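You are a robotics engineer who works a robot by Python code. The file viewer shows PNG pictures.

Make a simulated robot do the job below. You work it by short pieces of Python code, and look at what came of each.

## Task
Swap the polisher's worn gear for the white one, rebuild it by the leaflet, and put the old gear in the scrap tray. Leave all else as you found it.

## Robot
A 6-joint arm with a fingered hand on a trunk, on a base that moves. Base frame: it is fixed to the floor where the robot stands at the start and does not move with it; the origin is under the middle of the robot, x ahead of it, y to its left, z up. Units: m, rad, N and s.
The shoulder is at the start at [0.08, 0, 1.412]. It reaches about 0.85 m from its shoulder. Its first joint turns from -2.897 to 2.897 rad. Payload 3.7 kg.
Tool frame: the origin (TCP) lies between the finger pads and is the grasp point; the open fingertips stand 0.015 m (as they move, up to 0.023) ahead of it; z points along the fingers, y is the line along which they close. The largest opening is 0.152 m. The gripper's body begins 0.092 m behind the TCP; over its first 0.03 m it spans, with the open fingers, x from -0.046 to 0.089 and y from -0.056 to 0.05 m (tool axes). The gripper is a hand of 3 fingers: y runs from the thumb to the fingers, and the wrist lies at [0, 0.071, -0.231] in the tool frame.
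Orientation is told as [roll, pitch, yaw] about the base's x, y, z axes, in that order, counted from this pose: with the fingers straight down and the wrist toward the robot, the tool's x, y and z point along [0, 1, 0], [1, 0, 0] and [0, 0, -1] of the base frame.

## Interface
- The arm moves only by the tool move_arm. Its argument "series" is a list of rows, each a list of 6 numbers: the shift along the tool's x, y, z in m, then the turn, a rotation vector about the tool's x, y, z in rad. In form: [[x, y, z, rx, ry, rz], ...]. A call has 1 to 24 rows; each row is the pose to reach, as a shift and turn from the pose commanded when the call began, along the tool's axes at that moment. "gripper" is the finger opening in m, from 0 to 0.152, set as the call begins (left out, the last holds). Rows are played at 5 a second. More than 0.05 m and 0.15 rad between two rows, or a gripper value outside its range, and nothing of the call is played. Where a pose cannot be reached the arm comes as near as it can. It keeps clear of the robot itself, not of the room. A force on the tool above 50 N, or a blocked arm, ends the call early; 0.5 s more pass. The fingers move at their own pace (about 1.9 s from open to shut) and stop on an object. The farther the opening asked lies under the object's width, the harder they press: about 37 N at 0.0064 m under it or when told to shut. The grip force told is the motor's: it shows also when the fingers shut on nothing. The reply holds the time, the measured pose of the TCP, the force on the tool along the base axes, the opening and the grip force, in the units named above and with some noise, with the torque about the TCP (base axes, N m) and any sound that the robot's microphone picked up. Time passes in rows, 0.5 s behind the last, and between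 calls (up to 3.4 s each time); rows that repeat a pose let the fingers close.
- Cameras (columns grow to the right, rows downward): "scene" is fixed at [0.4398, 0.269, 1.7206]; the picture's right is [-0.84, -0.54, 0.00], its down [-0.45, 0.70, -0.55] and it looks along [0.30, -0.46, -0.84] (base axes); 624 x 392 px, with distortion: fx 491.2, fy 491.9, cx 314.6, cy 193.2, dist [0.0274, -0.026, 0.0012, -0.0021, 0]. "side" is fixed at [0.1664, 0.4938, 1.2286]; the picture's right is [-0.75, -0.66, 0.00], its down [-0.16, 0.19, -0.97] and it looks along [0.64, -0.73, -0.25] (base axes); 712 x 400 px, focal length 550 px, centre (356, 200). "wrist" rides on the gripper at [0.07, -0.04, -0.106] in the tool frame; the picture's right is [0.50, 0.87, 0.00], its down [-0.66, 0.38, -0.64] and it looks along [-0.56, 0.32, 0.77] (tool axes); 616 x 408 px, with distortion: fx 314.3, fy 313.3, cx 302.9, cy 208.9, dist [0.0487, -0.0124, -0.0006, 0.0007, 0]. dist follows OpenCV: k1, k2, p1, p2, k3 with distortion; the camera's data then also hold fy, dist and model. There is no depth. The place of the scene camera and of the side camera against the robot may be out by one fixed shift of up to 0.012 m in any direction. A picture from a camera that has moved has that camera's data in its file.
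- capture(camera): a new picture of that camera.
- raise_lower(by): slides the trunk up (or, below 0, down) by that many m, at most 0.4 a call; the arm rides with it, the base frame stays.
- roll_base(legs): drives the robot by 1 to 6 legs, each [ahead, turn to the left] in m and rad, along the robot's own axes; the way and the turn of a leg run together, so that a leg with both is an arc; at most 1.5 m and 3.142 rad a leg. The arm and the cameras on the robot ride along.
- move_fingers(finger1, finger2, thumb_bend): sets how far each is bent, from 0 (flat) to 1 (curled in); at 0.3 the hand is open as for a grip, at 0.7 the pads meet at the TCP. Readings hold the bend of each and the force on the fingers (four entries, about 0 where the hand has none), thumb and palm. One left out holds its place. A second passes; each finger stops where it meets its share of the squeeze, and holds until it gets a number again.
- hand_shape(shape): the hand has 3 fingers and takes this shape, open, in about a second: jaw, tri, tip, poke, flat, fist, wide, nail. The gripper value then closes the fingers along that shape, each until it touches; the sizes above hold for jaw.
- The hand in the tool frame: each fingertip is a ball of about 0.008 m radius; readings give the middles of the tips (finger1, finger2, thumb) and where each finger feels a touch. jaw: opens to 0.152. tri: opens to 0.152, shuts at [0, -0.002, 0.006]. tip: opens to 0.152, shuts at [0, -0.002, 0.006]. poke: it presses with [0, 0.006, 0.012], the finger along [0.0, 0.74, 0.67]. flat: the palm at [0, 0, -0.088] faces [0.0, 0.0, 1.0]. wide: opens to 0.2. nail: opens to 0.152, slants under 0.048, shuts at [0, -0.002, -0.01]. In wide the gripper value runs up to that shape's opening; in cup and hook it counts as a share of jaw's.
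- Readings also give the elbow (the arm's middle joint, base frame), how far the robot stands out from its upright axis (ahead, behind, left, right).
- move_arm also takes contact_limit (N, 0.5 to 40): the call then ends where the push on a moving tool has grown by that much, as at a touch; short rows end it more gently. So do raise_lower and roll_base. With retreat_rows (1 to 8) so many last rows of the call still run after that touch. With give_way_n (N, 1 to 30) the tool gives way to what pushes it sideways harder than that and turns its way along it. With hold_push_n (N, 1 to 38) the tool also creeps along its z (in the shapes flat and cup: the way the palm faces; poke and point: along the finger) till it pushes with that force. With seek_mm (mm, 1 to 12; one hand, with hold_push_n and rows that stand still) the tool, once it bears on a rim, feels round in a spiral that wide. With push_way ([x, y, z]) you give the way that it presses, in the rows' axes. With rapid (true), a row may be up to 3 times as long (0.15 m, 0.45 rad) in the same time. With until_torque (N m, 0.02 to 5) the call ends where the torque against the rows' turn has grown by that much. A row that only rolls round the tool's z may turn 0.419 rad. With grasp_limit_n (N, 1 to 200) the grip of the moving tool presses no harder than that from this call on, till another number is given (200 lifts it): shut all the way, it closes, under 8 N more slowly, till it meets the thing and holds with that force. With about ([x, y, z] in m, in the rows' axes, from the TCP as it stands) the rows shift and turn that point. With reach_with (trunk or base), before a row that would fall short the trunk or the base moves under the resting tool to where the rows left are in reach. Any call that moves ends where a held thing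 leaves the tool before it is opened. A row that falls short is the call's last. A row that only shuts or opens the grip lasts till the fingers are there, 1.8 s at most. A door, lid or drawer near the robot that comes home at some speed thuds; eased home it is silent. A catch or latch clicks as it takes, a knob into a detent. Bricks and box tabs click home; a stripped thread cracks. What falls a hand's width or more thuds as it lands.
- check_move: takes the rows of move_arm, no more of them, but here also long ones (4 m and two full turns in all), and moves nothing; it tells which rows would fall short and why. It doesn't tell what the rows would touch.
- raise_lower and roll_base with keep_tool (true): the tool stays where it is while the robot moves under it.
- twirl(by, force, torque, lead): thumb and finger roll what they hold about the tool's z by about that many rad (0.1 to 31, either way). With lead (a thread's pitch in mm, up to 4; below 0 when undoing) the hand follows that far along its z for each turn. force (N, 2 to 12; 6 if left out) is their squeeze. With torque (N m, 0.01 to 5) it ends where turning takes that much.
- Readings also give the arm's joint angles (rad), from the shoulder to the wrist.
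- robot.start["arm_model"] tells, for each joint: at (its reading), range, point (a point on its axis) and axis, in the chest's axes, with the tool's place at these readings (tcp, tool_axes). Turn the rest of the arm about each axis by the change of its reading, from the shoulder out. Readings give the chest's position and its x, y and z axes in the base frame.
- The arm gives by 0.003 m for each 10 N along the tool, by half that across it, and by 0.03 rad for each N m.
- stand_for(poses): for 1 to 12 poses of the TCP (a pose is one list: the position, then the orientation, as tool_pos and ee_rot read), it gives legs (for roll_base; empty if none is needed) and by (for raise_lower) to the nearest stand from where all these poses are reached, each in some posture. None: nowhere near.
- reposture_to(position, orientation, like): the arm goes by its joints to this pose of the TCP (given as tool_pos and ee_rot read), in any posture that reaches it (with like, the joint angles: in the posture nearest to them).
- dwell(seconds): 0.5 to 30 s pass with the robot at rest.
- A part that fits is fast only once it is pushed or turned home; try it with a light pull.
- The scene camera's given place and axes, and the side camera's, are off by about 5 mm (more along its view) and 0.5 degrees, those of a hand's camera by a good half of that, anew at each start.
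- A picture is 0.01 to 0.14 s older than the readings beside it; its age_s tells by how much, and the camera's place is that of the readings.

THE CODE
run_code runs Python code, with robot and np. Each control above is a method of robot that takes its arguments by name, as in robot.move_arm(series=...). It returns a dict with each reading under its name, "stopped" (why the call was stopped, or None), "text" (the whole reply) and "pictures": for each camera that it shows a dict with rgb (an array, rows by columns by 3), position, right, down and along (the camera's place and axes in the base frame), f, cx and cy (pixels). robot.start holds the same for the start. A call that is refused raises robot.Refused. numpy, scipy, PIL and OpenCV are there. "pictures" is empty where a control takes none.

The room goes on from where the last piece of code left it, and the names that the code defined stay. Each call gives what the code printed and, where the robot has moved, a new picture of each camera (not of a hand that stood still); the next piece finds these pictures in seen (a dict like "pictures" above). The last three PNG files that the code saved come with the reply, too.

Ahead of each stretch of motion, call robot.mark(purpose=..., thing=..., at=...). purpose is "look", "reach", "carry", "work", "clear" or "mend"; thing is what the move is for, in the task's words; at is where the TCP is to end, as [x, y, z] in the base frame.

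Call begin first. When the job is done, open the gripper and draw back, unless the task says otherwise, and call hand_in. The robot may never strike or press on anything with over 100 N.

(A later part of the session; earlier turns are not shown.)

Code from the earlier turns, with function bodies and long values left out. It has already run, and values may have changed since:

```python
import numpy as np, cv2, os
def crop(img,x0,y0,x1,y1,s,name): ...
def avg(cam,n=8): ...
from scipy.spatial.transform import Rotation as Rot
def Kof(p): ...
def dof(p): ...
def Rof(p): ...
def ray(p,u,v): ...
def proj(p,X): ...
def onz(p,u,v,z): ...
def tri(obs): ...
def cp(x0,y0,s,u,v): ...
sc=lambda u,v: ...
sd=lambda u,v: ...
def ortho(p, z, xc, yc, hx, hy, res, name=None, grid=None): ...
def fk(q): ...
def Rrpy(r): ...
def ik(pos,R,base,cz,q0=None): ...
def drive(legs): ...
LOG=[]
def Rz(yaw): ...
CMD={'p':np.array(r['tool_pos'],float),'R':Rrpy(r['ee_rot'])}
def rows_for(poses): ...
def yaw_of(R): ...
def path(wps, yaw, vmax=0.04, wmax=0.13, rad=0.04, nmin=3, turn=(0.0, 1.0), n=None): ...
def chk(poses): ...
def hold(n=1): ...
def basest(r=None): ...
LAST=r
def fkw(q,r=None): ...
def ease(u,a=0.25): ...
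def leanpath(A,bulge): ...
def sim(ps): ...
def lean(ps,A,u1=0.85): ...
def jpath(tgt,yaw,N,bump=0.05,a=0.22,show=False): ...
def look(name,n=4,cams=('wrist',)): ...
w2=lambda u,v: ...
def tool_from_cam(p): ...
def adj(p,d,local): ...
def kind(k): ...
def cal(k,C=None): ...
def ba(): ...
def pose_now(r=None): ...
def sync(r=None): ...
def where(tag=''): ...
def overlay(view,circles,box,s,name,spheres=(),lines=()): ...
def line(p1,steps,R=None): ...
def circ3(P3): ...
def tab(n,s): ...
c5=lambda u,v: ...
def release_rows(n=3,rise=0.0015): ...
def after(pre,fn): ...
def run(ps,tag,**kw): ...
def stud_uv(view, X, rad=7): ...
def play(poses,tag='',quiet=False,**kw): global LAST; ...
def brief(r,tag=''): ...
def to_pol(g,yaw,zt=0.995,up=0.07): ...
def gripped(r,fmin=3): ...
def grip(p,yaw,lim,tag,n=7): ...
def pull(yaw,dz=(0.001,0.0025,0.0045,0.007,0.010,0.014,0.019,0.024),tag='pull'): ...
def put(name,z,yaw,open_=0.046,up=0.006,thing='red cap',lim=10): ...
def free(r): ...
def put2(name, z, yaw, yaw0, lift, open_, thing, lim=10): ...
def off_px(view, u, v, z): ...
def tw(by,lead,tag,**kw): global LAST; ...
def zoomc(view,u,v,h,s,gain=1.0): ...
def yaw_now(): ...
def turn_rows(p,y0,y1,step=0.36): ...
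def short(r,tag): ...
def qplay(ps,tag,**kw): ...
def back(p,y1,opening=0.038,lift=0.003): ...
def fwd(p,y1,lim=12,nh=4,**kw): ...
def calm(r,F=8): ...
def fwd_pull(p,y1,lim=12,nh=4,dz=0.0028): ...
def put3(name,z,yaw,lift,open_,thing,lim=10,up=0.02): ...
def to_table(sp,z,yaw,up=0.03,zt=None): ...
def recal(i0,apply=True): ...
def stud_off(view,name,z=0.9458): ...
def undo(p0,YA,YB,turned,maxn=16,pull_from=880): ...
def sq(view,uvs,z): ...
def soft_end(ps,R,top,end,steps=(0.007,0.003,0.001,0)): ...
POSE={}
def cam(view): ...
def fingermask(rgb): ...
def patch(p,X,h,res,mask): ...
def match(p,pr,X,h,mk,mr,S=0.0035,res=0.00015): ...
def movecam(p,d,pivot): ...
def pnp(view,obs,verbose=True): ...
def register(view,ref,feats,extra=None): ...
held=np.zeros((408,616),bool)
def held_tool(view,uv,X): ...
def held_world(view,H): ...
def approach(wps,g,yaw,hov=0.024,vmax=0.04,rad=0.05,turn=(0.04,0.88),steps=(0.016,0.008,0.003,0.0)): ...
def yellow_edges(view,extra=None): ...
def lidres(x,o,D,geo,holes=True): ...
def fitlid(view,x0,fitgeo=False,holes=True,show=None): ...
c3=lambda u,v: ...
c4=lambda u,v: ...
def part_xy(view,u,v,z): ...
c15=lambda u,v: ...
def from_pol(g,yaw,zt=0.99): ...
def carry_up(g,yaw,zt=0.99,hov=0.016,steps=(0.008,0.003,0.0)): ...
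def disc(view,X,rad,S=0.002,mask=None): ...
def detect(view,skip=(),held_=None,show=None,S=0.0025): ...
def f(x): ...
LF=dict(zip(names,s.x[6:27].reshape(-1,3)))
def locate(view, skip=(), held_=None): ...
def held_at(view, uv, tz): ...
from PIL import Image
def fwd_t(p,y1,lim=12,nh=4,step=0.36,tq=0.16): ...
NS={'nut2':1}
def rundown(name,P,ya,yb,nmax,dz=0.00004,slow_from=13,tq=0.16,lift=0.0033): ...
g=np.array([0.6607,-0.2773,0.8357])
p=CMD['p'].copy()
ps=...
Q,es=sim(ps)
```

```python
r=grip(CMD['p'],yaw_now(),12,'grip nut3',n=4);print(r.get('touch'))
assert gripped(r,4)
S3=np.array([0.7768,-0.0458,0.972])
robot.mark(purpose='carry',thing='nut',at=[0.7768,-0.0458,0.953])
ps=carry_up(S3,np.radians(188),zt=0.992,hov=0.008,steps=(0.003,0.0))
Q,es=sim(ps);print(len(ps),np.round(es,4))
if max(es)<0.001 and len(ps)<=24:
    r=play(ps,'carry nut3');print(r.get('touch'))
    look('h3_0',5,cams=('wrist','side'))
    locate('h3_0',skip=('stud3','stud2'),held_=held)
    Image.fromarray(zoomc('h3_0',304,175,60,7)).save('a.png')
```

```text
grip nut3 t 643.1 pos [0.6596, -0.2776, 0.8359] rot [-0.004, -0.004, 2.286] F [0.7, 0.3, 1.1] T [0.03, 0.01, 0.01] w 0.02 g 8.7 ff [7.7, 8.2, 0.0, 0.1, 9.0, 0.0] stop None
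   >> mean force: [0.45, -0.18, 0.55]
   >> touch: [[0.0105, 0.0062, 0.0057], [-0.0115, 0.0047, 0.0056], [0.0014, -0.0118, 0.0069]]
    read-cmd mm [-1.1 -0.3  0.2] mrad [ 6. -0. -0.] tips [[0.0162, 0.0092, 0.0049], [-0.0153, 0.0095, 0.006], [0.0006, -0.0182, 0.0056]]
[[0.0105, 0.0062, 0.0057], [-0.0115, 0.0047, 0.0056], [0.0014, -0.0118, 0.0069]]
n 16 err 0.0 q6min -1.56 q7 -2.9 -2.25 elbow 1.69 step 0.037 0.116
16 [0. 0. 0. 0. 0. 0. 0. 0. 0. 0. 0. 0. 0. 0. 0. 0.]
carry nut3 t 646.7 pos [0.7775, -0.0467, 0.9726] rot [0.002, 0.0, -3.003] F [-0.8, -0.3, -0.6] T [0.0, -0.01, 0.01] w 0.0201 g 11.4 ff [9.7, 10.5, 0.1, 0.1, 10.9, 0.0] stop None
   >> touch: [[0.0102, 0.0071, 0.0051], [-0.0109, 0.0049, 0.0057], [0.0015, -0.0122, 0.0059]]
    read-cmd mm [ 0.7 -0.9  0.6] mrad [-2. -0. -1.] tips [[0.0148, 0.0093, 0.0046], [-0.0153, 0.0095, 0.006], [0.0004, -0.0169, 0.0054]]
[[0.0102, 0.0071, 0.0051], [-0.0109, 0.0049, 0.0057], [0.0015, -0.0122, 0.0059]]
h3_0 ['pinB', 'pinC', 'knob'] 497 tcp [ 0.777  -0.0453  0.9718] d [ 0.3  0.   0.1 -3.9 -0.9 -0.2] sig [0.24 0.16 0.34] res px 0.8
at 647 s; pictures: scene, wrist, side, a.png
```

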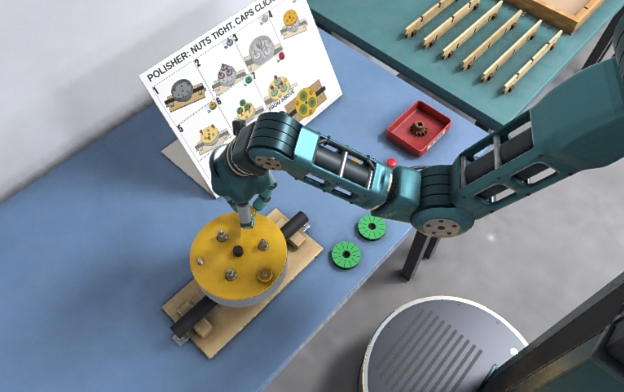

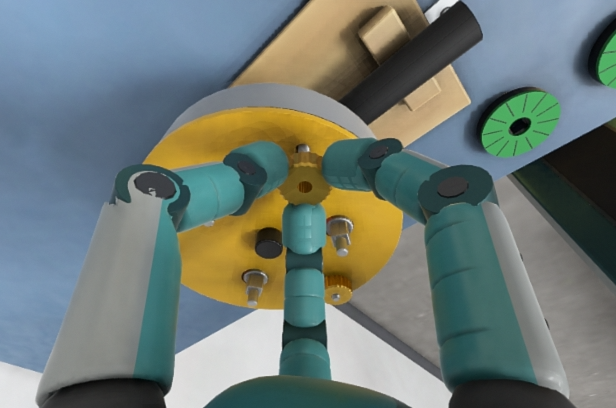

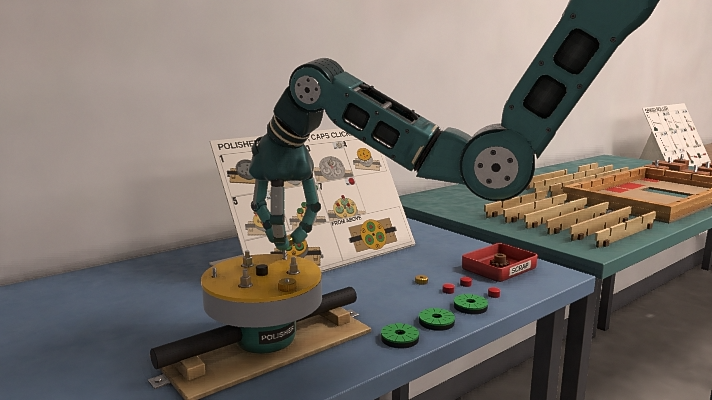

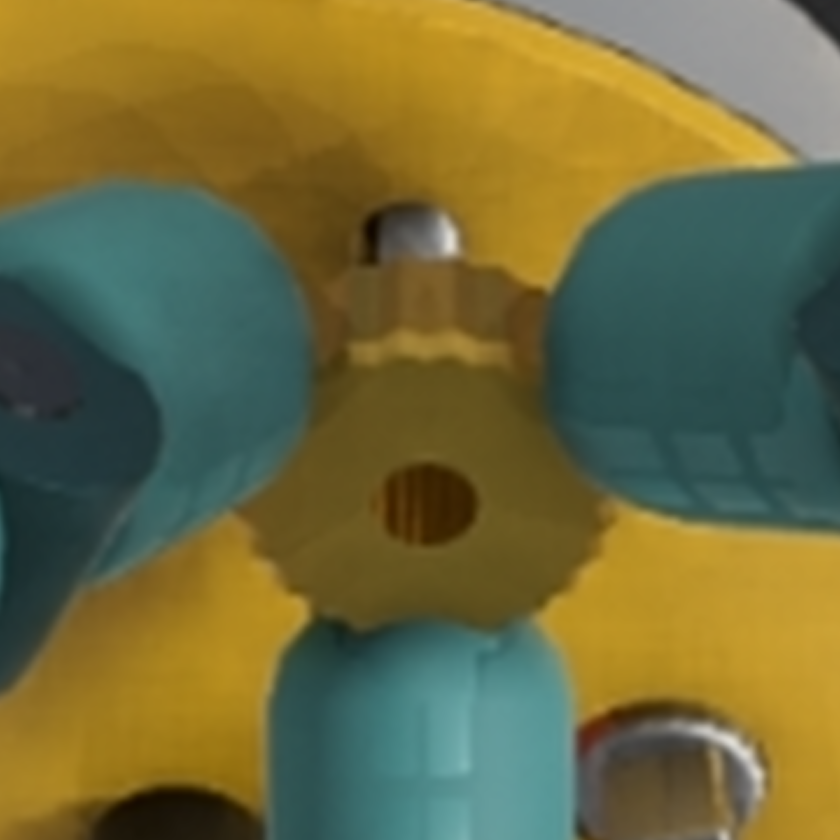

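```python
uv=(244+(425-3)/7,115+(504-3)/7)
X=held_at('h3_0',uv,0.004);print(uv,X,LF['stud3'])
tc=circ3(LAST['touch'])[0];Xt=POSE['h3_0']['tcp']+CMD['R']@np.r_[tc,0];print(tc,Xt)
d=np.array(LF['stud3'])[:2]-(0.65*X[:2]+0.35*Xt[:2]);print('shift',d)
y=yaw_now();P3=np.r_[CMD['p'][:2]+d,0]
if np.linalg.norm(d)<0.002:
    zs=[0.968,0.965,0.9625,0.960,0.9575,0.9555,0.954,0.953]
    r=play([(P3+[0,0,z],Rz(y)) for z in zs],'lower',contact_limit=4.5)
    look('m3_0',4)
    Image.fromarray(zoomc('m3_0',304,180,60,7)).save('a.png')
```

```text
(304.2857142857143, 186.57142857142856) [ 0.7774 -0.0461  0.9678] [ 0.7768 -0.0458  0.9479]
[ 0.0003 -0.    ] [ 0.777  -0.0455  0.9718]
shift [-0.0005  0.    ]
lower t 648.8 pos [0.7762, -0.0444, 0.9529] rot [0.002, 0.0, -3.003] F [0.3, 0.0, 0.1] T [0.01, -0.02, -0.01] w 0.0201 g 11.6 ff [10.0, 10.8, 0.0, 0.0, 11.5, 0.0] stop None
   >> touch: [[0.0109, 0.0074, 0.005], [-0.0115, 0.005, 0.0057], [0.0009, -0.0119, 0.0054]]
    read-cmd mm [-0.1  1.4 -0.1] mrad [-2. -0. -1.] tips [[0.0148, 0.0093, 0.0046], [-0.0153, 0.0095, 0.006], [0.0004, -0.0169, 0.0054]]
at 649 s; pictures: scene, wrist, side, a.png
```

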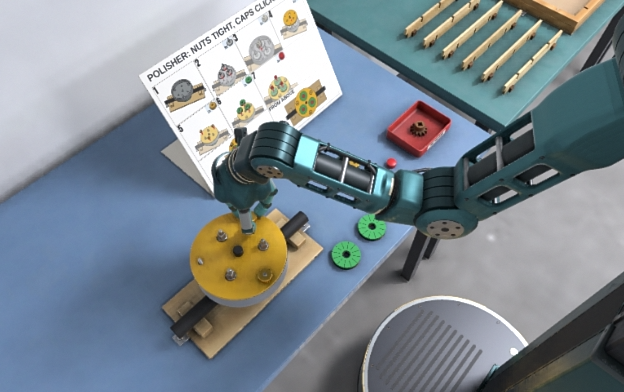

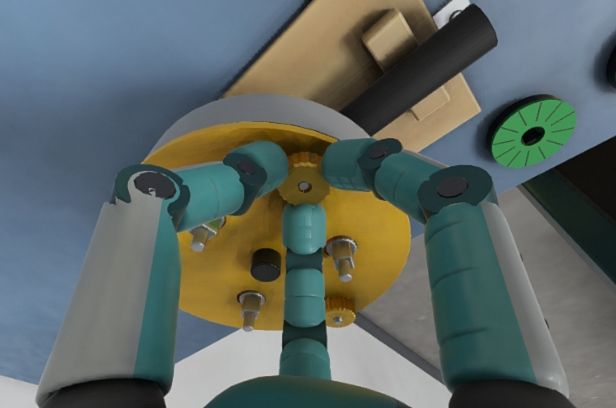

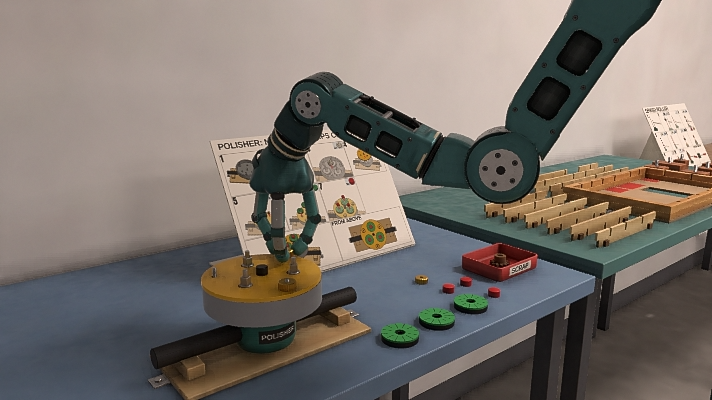

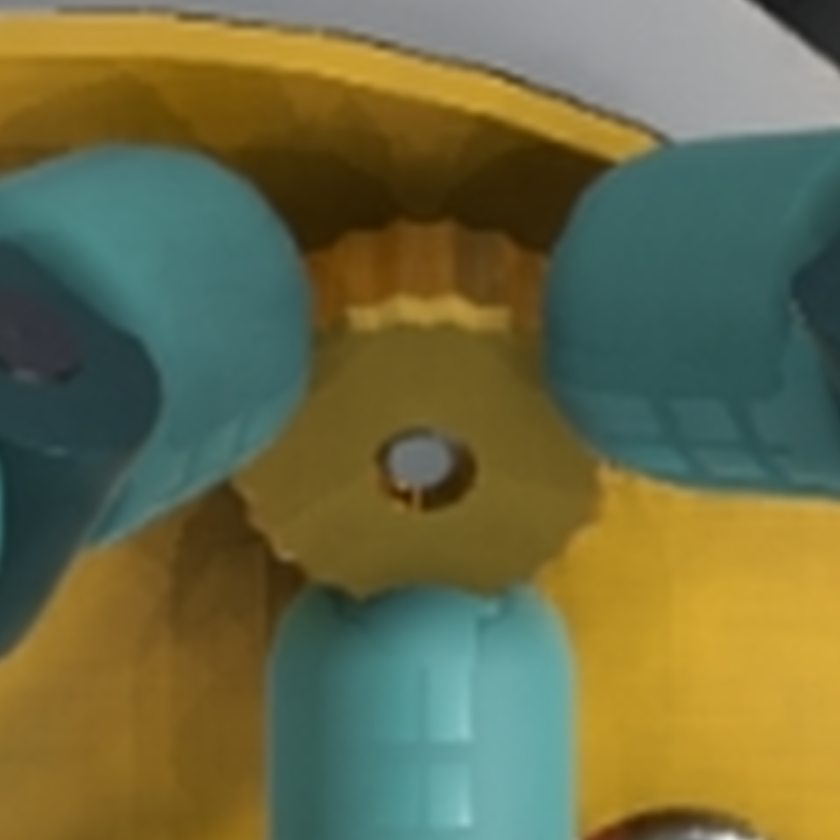

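```python
YA,YB=np.radians(106),np.radians(188)
robot.mark(purpose='work',thing='nut',at=[0.7768,-0.0458,0.950])
p=CMD['p'].copy()
r=play([(p,Rz(y))]*2+turn_rows(p,y,YA,step=0.29),'first',hold_push_n=3)
CMD['p']=np.r_[p[:2],CMD['p'][2]-0.0014];print(CMD['p'])
look('m3_1',4)
NS['nut3']=1
P3=np.array([0.7766,-0.0457,0.9518])
if calm(r):
  for i in range(3):
    r=back(P3,YB)
    if not calm(r): break
    r=fwd(P3,YA) if i<2 else fwd_pull(P3,YA)
    NS['nut3']+=1;P3[2]-=0.0001
    if not calm(r,10): break
look('m3_2',4)
Image.fromarray(np.hstack([zoomc('m3_1',304,180,60,7),zoomc('m3_2',304,180,60,7)])).save('a.png')
```

```text
first t 650.7 pos [0.7764, -0.0451, 0.9518] rot [0.001, 0.001, 1.843] F [2.6, 2.3, 3.2] T [0.01, -0.05, 0.01] w 0.0197 g 12.2 ff [9.7, 12.6, 0.0, 0.1, 11.6, 0.0] stop None
   >> touch: [[0.0102, 0.0071, 0.0054], [-0.0112, 0.0058, 0.0054], [0.0014, -0.0126, 0.0057]]
    read-cmd mm [0. 0. 0.] mrad [-1.  1. -7.] tips [[0.0148, 0.0093, 0.0046], [-0.0153, 0.0095, 0.006], [0.0004, -0.0169, 0.0054]]
[ 0.7763 -0.0458  0.9504]
back      t 654.0 p [0.7773, -0.0459, 0.9558] yaw 188 F [0.2, -0.7, -0.7] Tz -0.03 w 0.0379 ff [0.0, 0.0, 0.0] c [-0.3 -0.3] r 26.9  
fwd       t 656.1 p [0.7757, -0.0455, 0.9507] yaw 106 F [0.5, 2.9, 0.6] Tz 0.04 w 0.0205 ff [11.1, 10.9, 9.3] c [-1.2 -0.2] r 17.0  
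back      t 658.6 p [0.7764, -0.0452, 0.9551] yaw 188 F [0.2, 0.1, -0.5] Tz -0.03 w 0.0374 ff [0.0, 0.0, 0.1] c [-0.3 -0. ] r 27.2  
fwd       t 660.5 p [0.7754, -0.0445, 0.9504] yaw 106 F [0.8, 0.3, 0.6] Tz 0.04 w 0.0214 ff [10.0, 10.1, 9.8] c [0.1 0.3] r 17.6  
back      t 663.0 p [0.7763, -0.0451, 0.9563] yaw 188 F [-1.0, 0.2, -0.1] Tz 0.0 w 0.0379 ff [0.0, 0.0, 0.1] c [ 0.3 -0.4] r 26.3  
fwd       t 664.9 p [0.7759, -0.0438, 0.952] yaw 106 F [-1.4, 1.7, -2.5] Tz 0.03 w 0.0217 ff [10.3, 10.4, 9.7] c [-0.4 -0.5] r 17.1
at 665 s; pictures: scene, wrist, side, a.png
```

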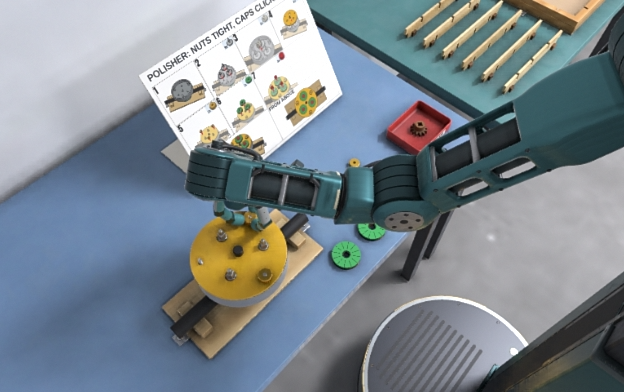

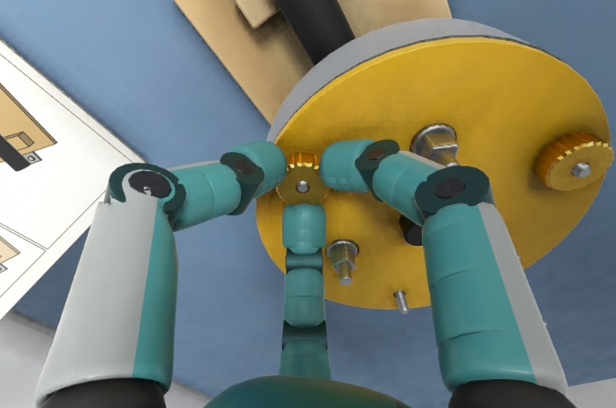

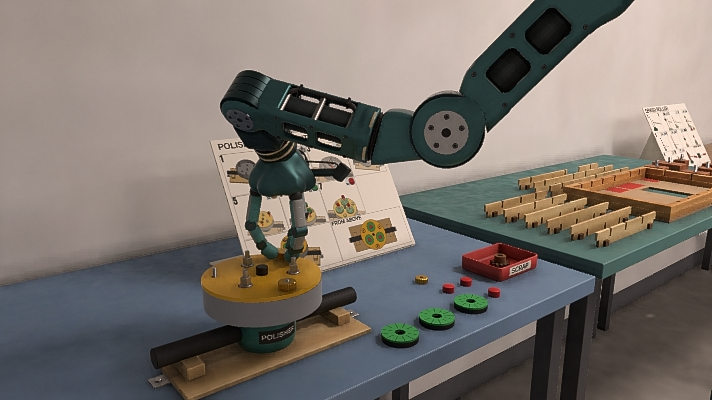

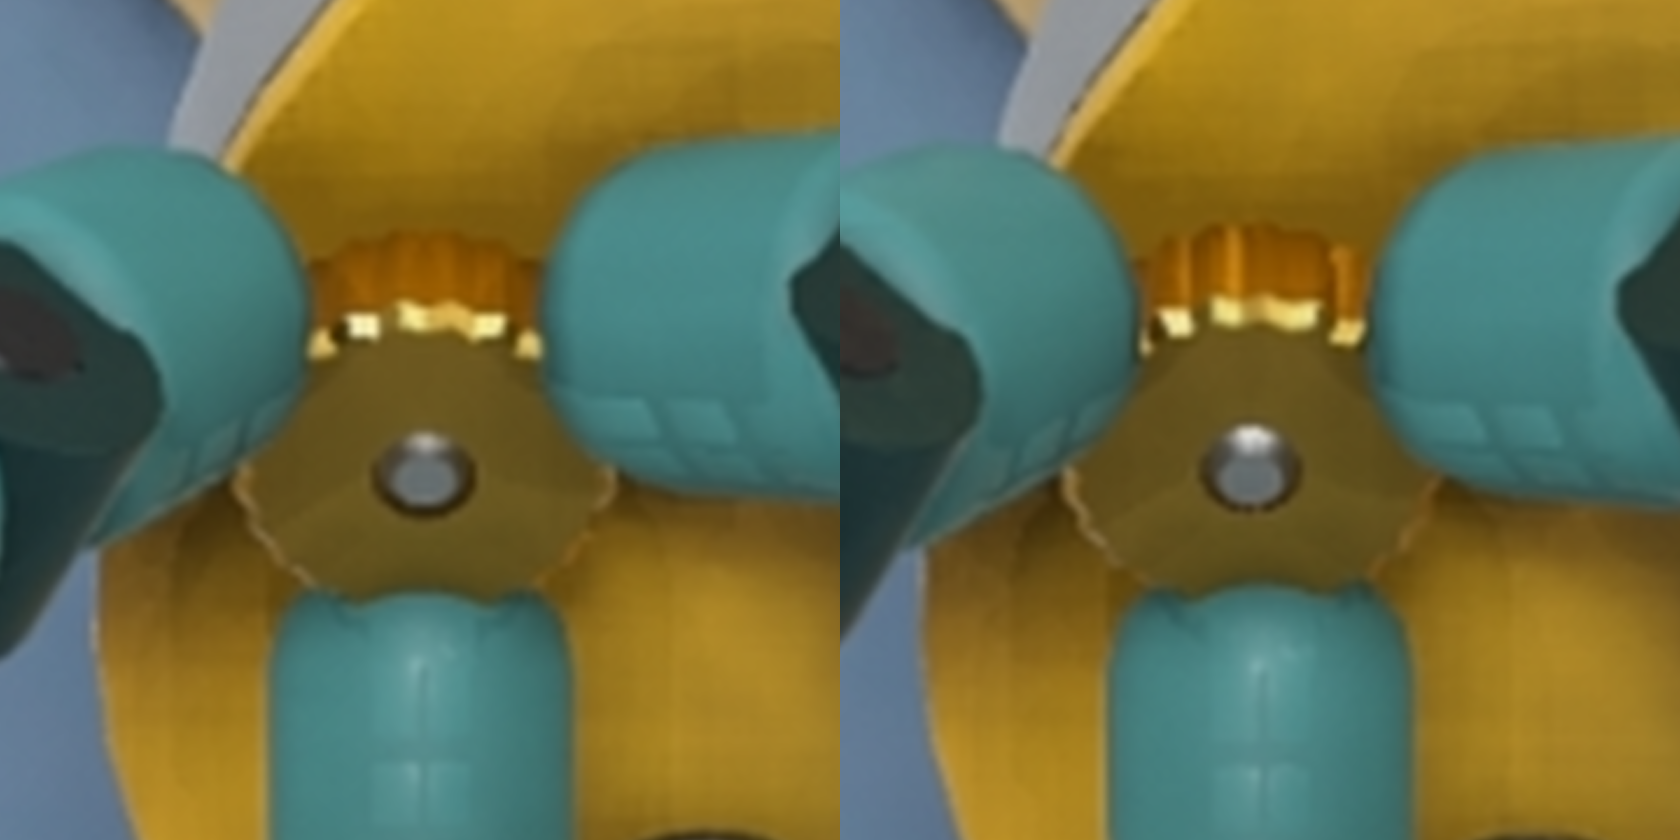

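```python
P3=np.array([0.7766,-0.0454,0.9513])
r=rundown('nut3',P3,YA,YB,12,dz=0.00005,slow_from=14,tq=0.13,lift=0.0036)
look('m3_3',4)
Image.fromarray(np.hstack([zoomc('n3_0',304,180,42,10),zoomc('m3_3',304,180,42,10)])).save('a.png')
```

```text
back      t 667.4 p [0.7771, -0.0443, 0.9558] yaw 188 F [0.7, -0.4, 0.5] Tz 0.0 w 0.0369 ff [0.0, 0.0, 0.0] c [-1.3 -0.5] r 27.3  
fwd       t 669.4 p [0.7757, -0.0464, 0.95] yaw 106 F [2.0, 1.3, -0.3] Tz 0.04 w 0.0167 ff [11.2, 12.5, 12.9] c [0.2 0.4] r 17.7  
back      t 672.0 p [0.7773, -0.0447, 0.9547] yaw 188 F [-0.5, -0.8, -0.6] Tz -0.03 w 0.0393 ff [0.0, 0.0, 0.0] c [-0.8  0.1] r 27.2  
fwd       t 674.1 p [0.777, -0.0451, 0.9503] yaw 106 F [1.1, 0.6, 0.7] Tz 0.02 w 0.021 ff [9.2, 8.8, 9.6] c [-0.5 -0.8] r 17.4  
back      t 676.6 p [0.7761, -0.0426, 0.9559] yaw 188 F [0.0, 0.2, 0.1] Tz -0.02 w 0.0371 ff [0.0, 0.0, 0.0] c [-0.5 -0.2] r 27.1  
fwd       t 678.7 p [0.7754, -0.0448, 0.9512] yaw 106 F [1.7, 0.0, 1.4] Tz 0.04 w 0.0194 ff [10.4, 10.6, 11.5] c [0.5 0.4] r 17.3  
back      t 681.2 p [0.7771, -0.0446, 0.9557] yaw 188 F [0.1, 0.7, -0.1] Tz 0.02 w 0.0389 ff [0.0, 0.1, 0.0] c [0.1 0.2] r 26.9  
fwd       t 683.1 p [0.7762, -0.0451, 0.9507] yaw 106 F [1.4, 0.0, 0.0] Tz 0.03 w 0.0201 ff [9.8, 9.8, 11.0] c [-0.6 -0.2] r 17.4  
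back      t 685.6 p [0.7761, -0.0454, 0.9555] yaw 188 F [0.6, -0.4, -0.1] Tz 0.01 w 0.0384 ff [0.0, 0.1, 0.1] c [-0.2  0.3] r 28.0  
fwd       t 687.6 p [0.7773, -0.0449, 0.9505] yaw 106 F [3.1, 2.0, 0.0] Tz 0.03 w 0.0205 ff [8.3, 11.8, 10.5] c [ 0.  -0.4] r 17.4  
back      t 690.2 p [0.7749, -0.0437, 0.9549] yaw 188 F [-0.5, 0.2, 0.2] Tz -0.01 w 0.0374 ff [0.0, 0.0, 0.0] c [-0.1  0.3] r 27.1  
fwd       t 692.3 p [0.7765, -0.0442, 0.9508] yaw 106 F [0.5, 3.0, 0.2] Tz 0.01 w 0.0197 ff [9.8, 9.4, 9.8] c [-0.6 -0.4] r 17.6  
back      t 695.0 p [0.7766, -0.0435, 0.9555] yaw 188 F [0.5, -0.6, 0.5] Tz -0.03 w 0.0367 ff [0.1, 0.0, 0.0] c [-0.4  0.9] r 27.6  
fwd       t 697.0 p [0.7768, -0.0466, 0.9501] yaw 106 F [3.2, -1.4, -0.4] Tz 0.0 w 0.0183 ff [10.9, 10.6, 13.1] c [-0.9  0.5] r 17.3  
back      t 699.4 p [0.7772, -0.0427, 0.9564] yaw 188 F [-1.3, -0.1, 0.5] Tz 0.01 w 0.0385 ff [0.0, 0.0, 0.0] c [ 0.2 -0.6] r 28.0  
fwd       t 701.4 p [0.7759, -0.0444, 0.9517] yaw 106 F [2.6, 1.3, -0.8] Tz 0.03 w 0.0198 ff [10.8, 11.0, 10.6] c [-0.9 -1.2] r 17.4  
back      t 703.9 p [0.7762, -0.0445, 0.9551] yaw 188 F [-0.6, -0.1, -0.6] Tz -0.02 w 0.0384 ff [0.0, 0.0, 0.0] c [-0.3  0.6] r 26.8  
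fwd       t 705.9 p [0.7762, -0.0454, 0.9496] yaw 106 F [2.6, 1.6, 0.5] Tz 0.03 w 0.0186 ff [9.9, 10.8, 11.5] c [-0.1  0.2] r 17.0  
back      t 708.4 p [0.7756, -0.0454, 0.9558] yaw 188 F [-0.4, -0.4, 0.3] Tz 0.02 w 0.0398 ff [0.1, 0.0, 0.0] c [0.3 1.3] r 27.4  
fwd       t 710.5 p [0.7759, -0.0457, 0.9528] yaw 106 F [2.4, 1.5, 0.5] Tz 0.01 w 0.0209 ff [8.9, 10.4, 11.4] c [ 0.1 -0.4] r 17.4  
back      t 713.0 p [0.7774, -0.0451, 0.9535] yaw 188 F [-0.1, -0.5, 0.3] Tz 0.05 w 0.0373 ff [0.0, 0.0, 0.0] c [-0.4 -0.6] r 26.9  
fwd       t 715.7 p [0.7755, -0.0451, 0.9503] yaw 106 F [1.0, -0.2, 0.4] Tz 0.06 w 0.0199 ff [7.8, 7.2, 7.3] c [-0.2 -0.3] r 17.8  
back      t 718.4 p [0.7775, -0.0443, 0.9539] yaw 188 F [0.2, -0.2, 0.0] Tz 0.02 w 0.0373 ff [0.0, 0.1, 0.0] c [-0.1 -0.1] r 27.2  
fwd       t 720.9 p [0.7766, -0.0455, 0.952] yaw 136 F [0.0, 0.4, 2.1] Tz 0.04 w 0.0185 ff [11.0, 10.9, 11.5] c [-0.4  0.2] r 17.0 stopped in row 9: the torque grew by the amount asked; the commanded pose is now the measured one 
strokes 16
clock: 720.9
tool_pos: [0.7766, -0.0455, 0.952]
ee_rot: [0.0, 0.0, 2.368]
contact_force: [0.0, 0.4, 2.1]
wrist_torque: [-0.03, 0.0, 0.04]
grip_width: 0.0185
gripper_force: 12.2
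shape: tip
bend: [0.65, 0.65, 0.65]
finger forces: [11.0, 10.9, 0.0, 0.0, 11.5, 0.1]
fingertips: [[0.0141, 0.0091, 0.0073], [-0.0147, 0.0095, 0.0056], [0.0001, -0.0168, 0.0063]]
touch: [[0.0104, 0.0069, 0.0068], [-0.0108, 0.0067, 0.0068], [-0.0003, -0.011, 0.0073]]
joint angles: [-0.682, 0.492, 0.0, 1.417, -0.67, -1.66, -1.998]
elbow: [0.5054, -0.1232, 1.1289]
joints allow a turn about the tool's z of: [0.698, -0.873]
trunk travel left (down, up): [-0.773, 0.067]
robot x, y, heading: [0.2571, -0.2086, -0.163]
stands out: [0.545, 0.268, 0.345, 0.304]
chest position: [0.2565, -0.2067, 1.4117]
chest axes: [[0.9867, -0.1623, 0.0003], [0.1623, 0.9867, 0.0003], [-0.0004, -0.0002, 1.0]]
stopped in row 9: the torque grew by the amount asked; the commanded pose is now the measured one
at 721 s; pictures: scene, wrist, side, a.png
```

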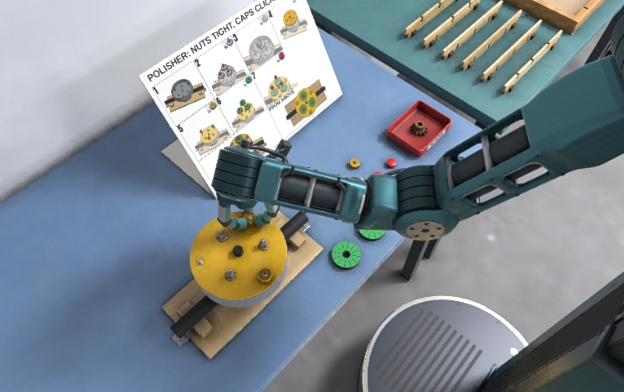

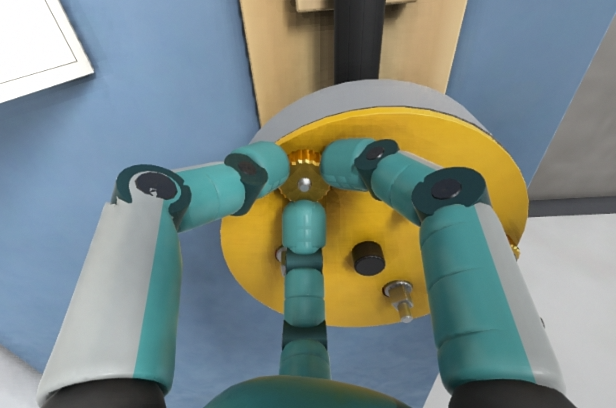

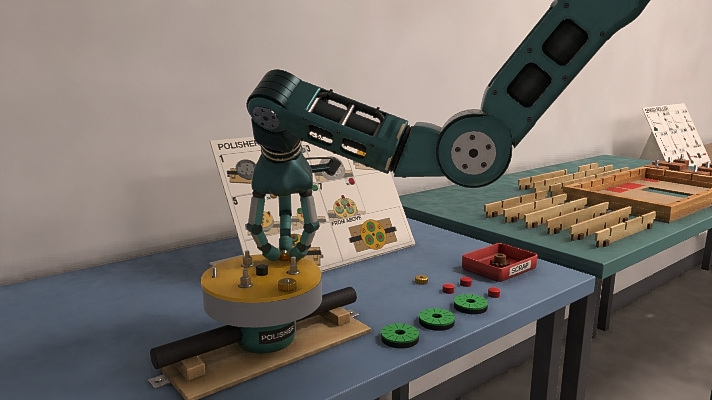

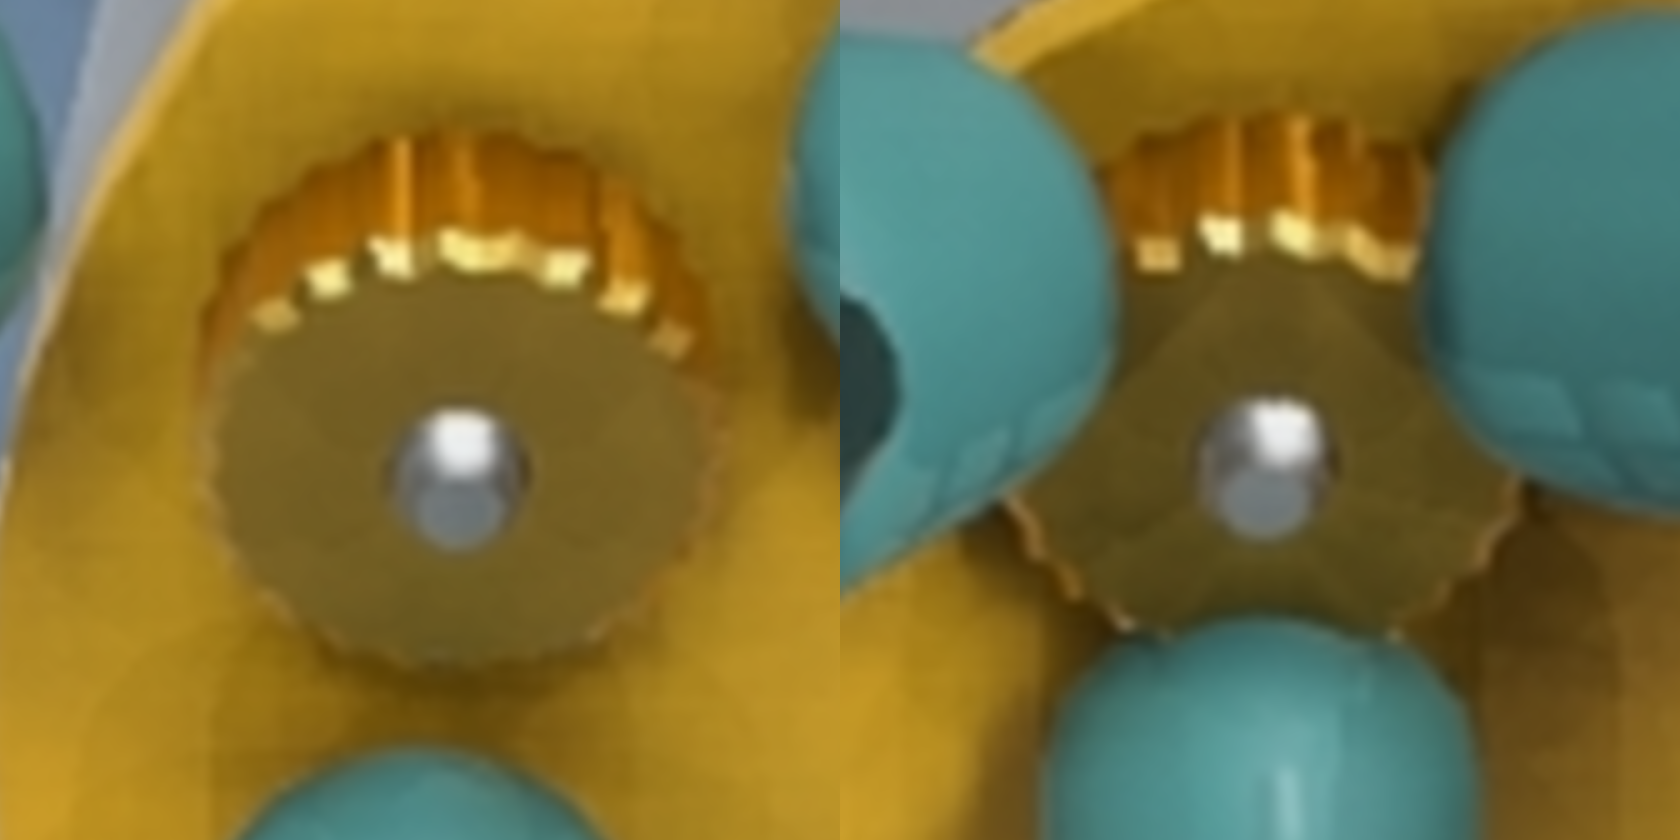

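```python
y0=yaw_now();p=CMD['p']+[0,0,-0.0008];print(CMD['p'],np.degrees(y0))
Rk=CMD['R'].copy()
def snug(p,deg,tq,step=0.06):
    R0=CMD['R'].copy();n=int(np.ceil(np.radians(deg)/step))
    return qplay([(np.array(p,float),Rot.from_rotvec([0,0,-np.radians(deg)*(i+1)/n]).as_matrix()@R0) for i in range(n)],'snug',until_torque=tq)
r=snug(p,22,0.14);print(r['text'])
look('m3_4',4)
Image.fromarray(np.hstack([zoomc('m3_3',304,180,42,10),zoomc('m3_4',304,180,42,10)])).save('a.png')
```

```text
[ 0.7766 -0.0455  0.952 ] 135.67640588697893
snug      t 722.2 p [0.7765, -0.0455, 0.9523] yaw 127 F [0.6, 0.3, 1.3] Tz 0.12 w 0.018 ff [10.6, 10.5, 10.8] c [-0.4  0.2] r 17.0 stopped in row 4: the torque grew by the amount asked; the commanded pose is now the measured one 
clock: 722.2
tool_pos: [0.7765, -0.0455, 0.9523]
ee_rot: [-0.007, 0.003, 2.225]
contact_force: [0.6, 0.3, 1.3]
wrist_torque: [0.02, 0.02, 0.12]
grip_width: 0.018
gripper_force: 11.9
shape: tip
bend: [0.65, 0.65, 0.65]
finger forces: [10.6, 10.5, 0.0, 0.0, 10.8, 0.0]
fingertips: [[0.0141, 0.0091, 0.0073], [-0.0147, 0.0095, 0.0056], [0.0001, -0.0168, 0.0063]]
touch: [[0.0087, 0.0068, 0.0077], [-0.0112, 0.0056, 0.0082], [0.0009, -0.011, 0.0086]]
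joint angles: [-0.689, 0.518, 0.0, 1.375, -0.705, -1.731, -1.873]
elbow: [0.5066, -0.1201, 1.1319]
joints allow a turn about the tool's z of: [0.524, -1.047]
trunk travel left (down, up): [-0.773, 0.067]
robot x, y, heading: [0.2571, -0.2086, -0.163]
stands out: [0.54, 0.268, 0.353, 0.304]
chest position: [0.2568, -0.2065, 1.4117]
chest axes: [[0.9868, -0.1622, 0.0001], [0.1622, 0.9868, 0.0001], [-0.0001, 0.0, 1.0]]
stopped in row 4: the torque grew by the amount asked; the commanded pose is now the measured one
at 722 s; pictures: scene, wrist, side, a.png
```

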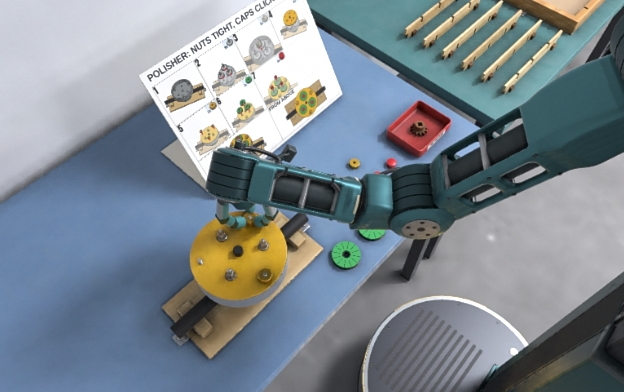

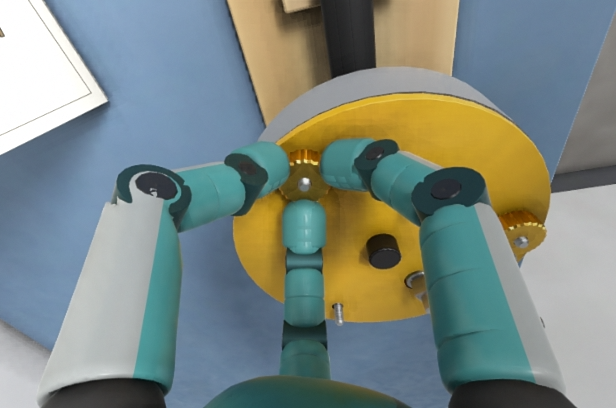

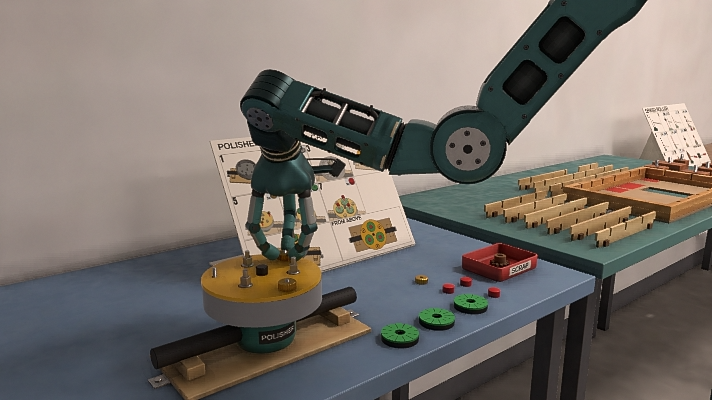

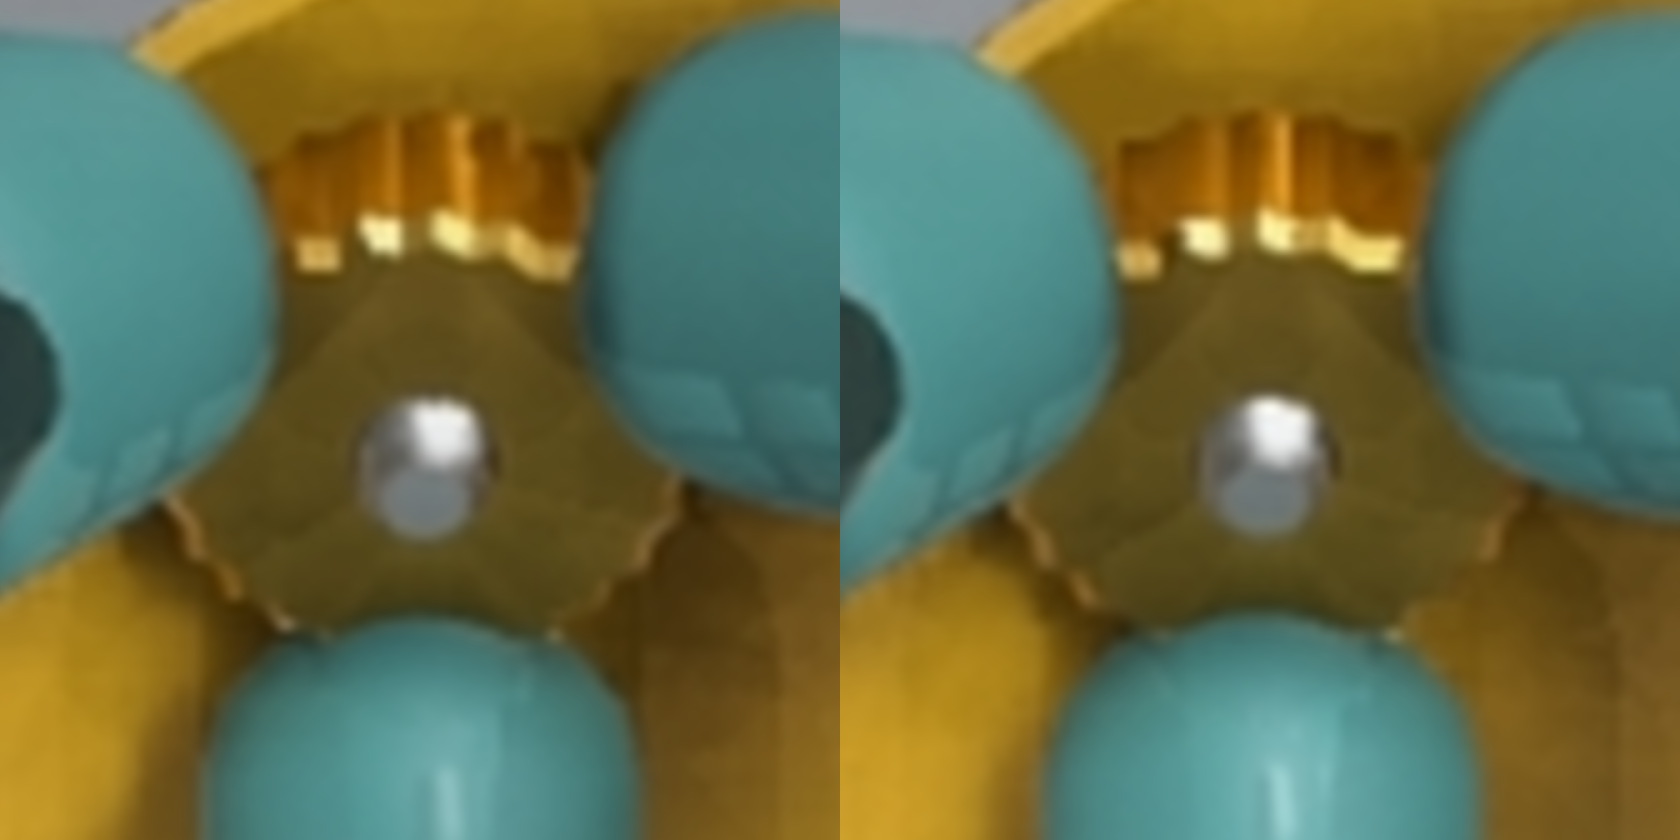

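```python
for i in list(range(80,87))+list(range(107,114))+list(range(115,119))+list(range(145,151)):
    r_=LOG[i][1];print(i,LOG[i][0],'yaw %.0f'%(np.degrees(r_['ee_rot'][2])%360),r_['tool_pos'],r_['contact_force'],r_['wrist_torque'][2],r_['finger forces'][0])
def prot(view,u,v):
    z=zoomc(view,u,v,7,40);return z
Image.fromarray(np.hstack([prot('n3_0',307.6,185.4),prot('m3_4',304.2,184.2),prot('n2_0',303,188.5),prot('m2_9',302.7,184.6)])).save('a.png')
```

```text
80 to nut3 yaw 106 [0.7763, -0.0481, 0.9519] [-0.2, 0.5, 0.3] 0.02 0.0
81 grip yaw 109 [0.774, -0.0466, 0.9546] [-3.5, -1.8, 7.2] -0.01 34.5
82 turn yaw 116 [0.7741, -0.0468, 0.9547] [-1.3, -0.6, 4.5] -0.05 33.7
83 reopen yaw 106 [0.7783, -0.0463, 0.9498] [0.2, 0.2, 1.6] 0.01 0.1
84 fwd yaw 188 [0.7768, -0.044, 0.9512] [0.4, 2.2, -0.5] -0.03 17.5
85 back yaw 106 [0.7774, -0.0466, 0.9521] [-0.1, 0.3, -0.1] 0.0 0.1
86 fwd yaw 188 [0.7761, -0.0453, 0.9497] [-1.1, 1.4, 0.7] 0.01 11.1
107 back yaw 106 [0.7766, -0.0467, 0.9549] [0.0, 0.3, -0.2] 0.02 0.0
108 fwd yaw 189 [0.7782, -0.0449, 0.9532] [1.8, 1.2, -3.2] -0.03 11.3
109 back yaw 106 [0.7776, -0.0468, 0.956] [-0.3, -1.4, 0.9] 0.01 0.0
110 fwd yaw 188 [0.7787, -0.0455, 0.9525] [-0.7, 1.1, -4.4] -0.02 11.1
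111 back yaw 106 [0.7775, -0.0469, 0.955] [-0.4, -0.7, 0.9] 0.03 0.0
112 fwd yaw 188 [0.7767, -0.0459, 0.9542] [-0.8, 0.2, -0.3] 0.0 7.3
113 carry nut3 yaw 113 [0.6616, -0.2782, 0.8342] [-0.8, 0.4, 2.1] 0.03 8.8
115 to nut1 yaw 130 [0.7983, 0.0701, 0.9557] [-0.3, 0.1, -0.1] -0.01 0.0
116 down yaw 130 [0.7977, 0.0694, 0.9502] [0.0, -0.1, -0.1] 0.0 0.4
117 fwd yaw 202 [0.7993, 0.069, 0.9491] [2.0, -0.5, 0.1] -0.01 17.8
118 back yaw 130 [0.7977, 0.0691, 0.953] [0.7, 0.4, -0.1] 0.0 0.0
145 fwd yaw 202 [0.799, 0.0709, 0.9523] [0.9, 0.5, -4.9] -0.04 10.0
146 back yaw 130 [0.7981, 0.0704, 0.9561] [-0.1, 1.0, 0.3] -0.01 0.0
147 fwd yaw 202 [0.7984, 0.0706, 0.9536] [1.2, 1.4, -4.4] -0.05 9.6
148 back yaw 130 [0.7965, 0.0706, 0.9548] [-0.1, 0.5, -1.0] 0.01 0.1
149 fwd yaw 202 [0.7991, 0.0702, 0.953] [2.0, 1.4, -4.4] -0.03 9.7
150 back yaw 130 [0.7978, 0.0688, 0.9565] [0.5, -0.9, 0.0] -0.01 0.0
at 722 s; pictures: none, as the robot has not moved
```

```python
MARK=len(LOG)
robot.mark(purpose='clear',thing='nut',at=[0.7765,-0.0455,0.975])
r=play([(CMD['p']+[0,0,0.001*k],CMD['R']) for k in (1,2,3)],'release',gripper=0.040)
look('m3_5',4)
assert free(r)
g=np.array([0.7131,-0.3355,0.8357]);p=CMD['p'].copy()
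robot.mark(purpose='reach',thing='nut',at=g.tolist())
ps=approach([[p[0],p[1],0.982],[0.745,-0.15,0.978],[g[0],g[1],g[2]+0.075]],g+[0,0,0.001],np.radians(130),rad=0.04)
Q,es=sim(ps);print(np.round(es,4))
if max(es)<0.001:
    r=play(ps,'to nut1',gripper=0.038)
    look('p1_0',4)
    Image.fromarray(np.hstack([zoomc('m3_5',304,175,60,7),zoomc('p1_0',304,175,60,7)])).save('a.png')
pr=lambda v,a,b:zoomc(v,a,b,7,28)
Image.fromarray(np.hstack([pr('n3_0',307.6,185.4),pr('m3_4',304.2,184.2),pr('n2_0',303,188.5),pr('m2_9',302.7,184.6)])).save('b.png')
```

```text
release t 724.0 pos [0.7761, -0.0451, 0.9543] rot [-0.005, 0.003, 2.22] F [0.0, 0.2, -0.3] T [-0.01, 0.03, -0.02] w 0.0403 g 0.0 ff [0.0, 0.1, 0.1, 0.1, 0.1, 0.0] stop None
    read-cmd mm [-0.4  0.4 -1. ] mrad [-1.  2. -5.] tips [[0.0245, 0.0136, 0.006], [-0.0246, 0.0141, 0.0062], [0.0, -0.0275, 0.0061]]
n 17 err 0.0 q6min -1.81 q7 -2.47 -1.89 elbow 1.41 step 0.039 0.006
[0. 0. 0. 0. 0. 0. 0. 0. 0. 0. 0. 0. 0. 0. 0. 0. 0.]
to nut1 t 727.7 pos [0.7112, -0.3363, 0.8369] rot [0.001, 0.0, 2.262] F [0.0, 1.8, 1.0] T [-0.03, -0.01, 0.01] w 0.0371 g 0.1 ff [0.0, 0.0, 0.1, 0.1, 0.1, 0.1] stop None
    read-cmd mm [-1.9 -0.8  0.2] mrad [-1.  1. -7.] tips [[0.024, 0.0139, 0.0058], [-0.0227, 0.0133, 0.0065], [0.0001, -0.0271, 0.0063]]
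at 728 s; pictures: scene, wrist, side, a.png, b.png
```

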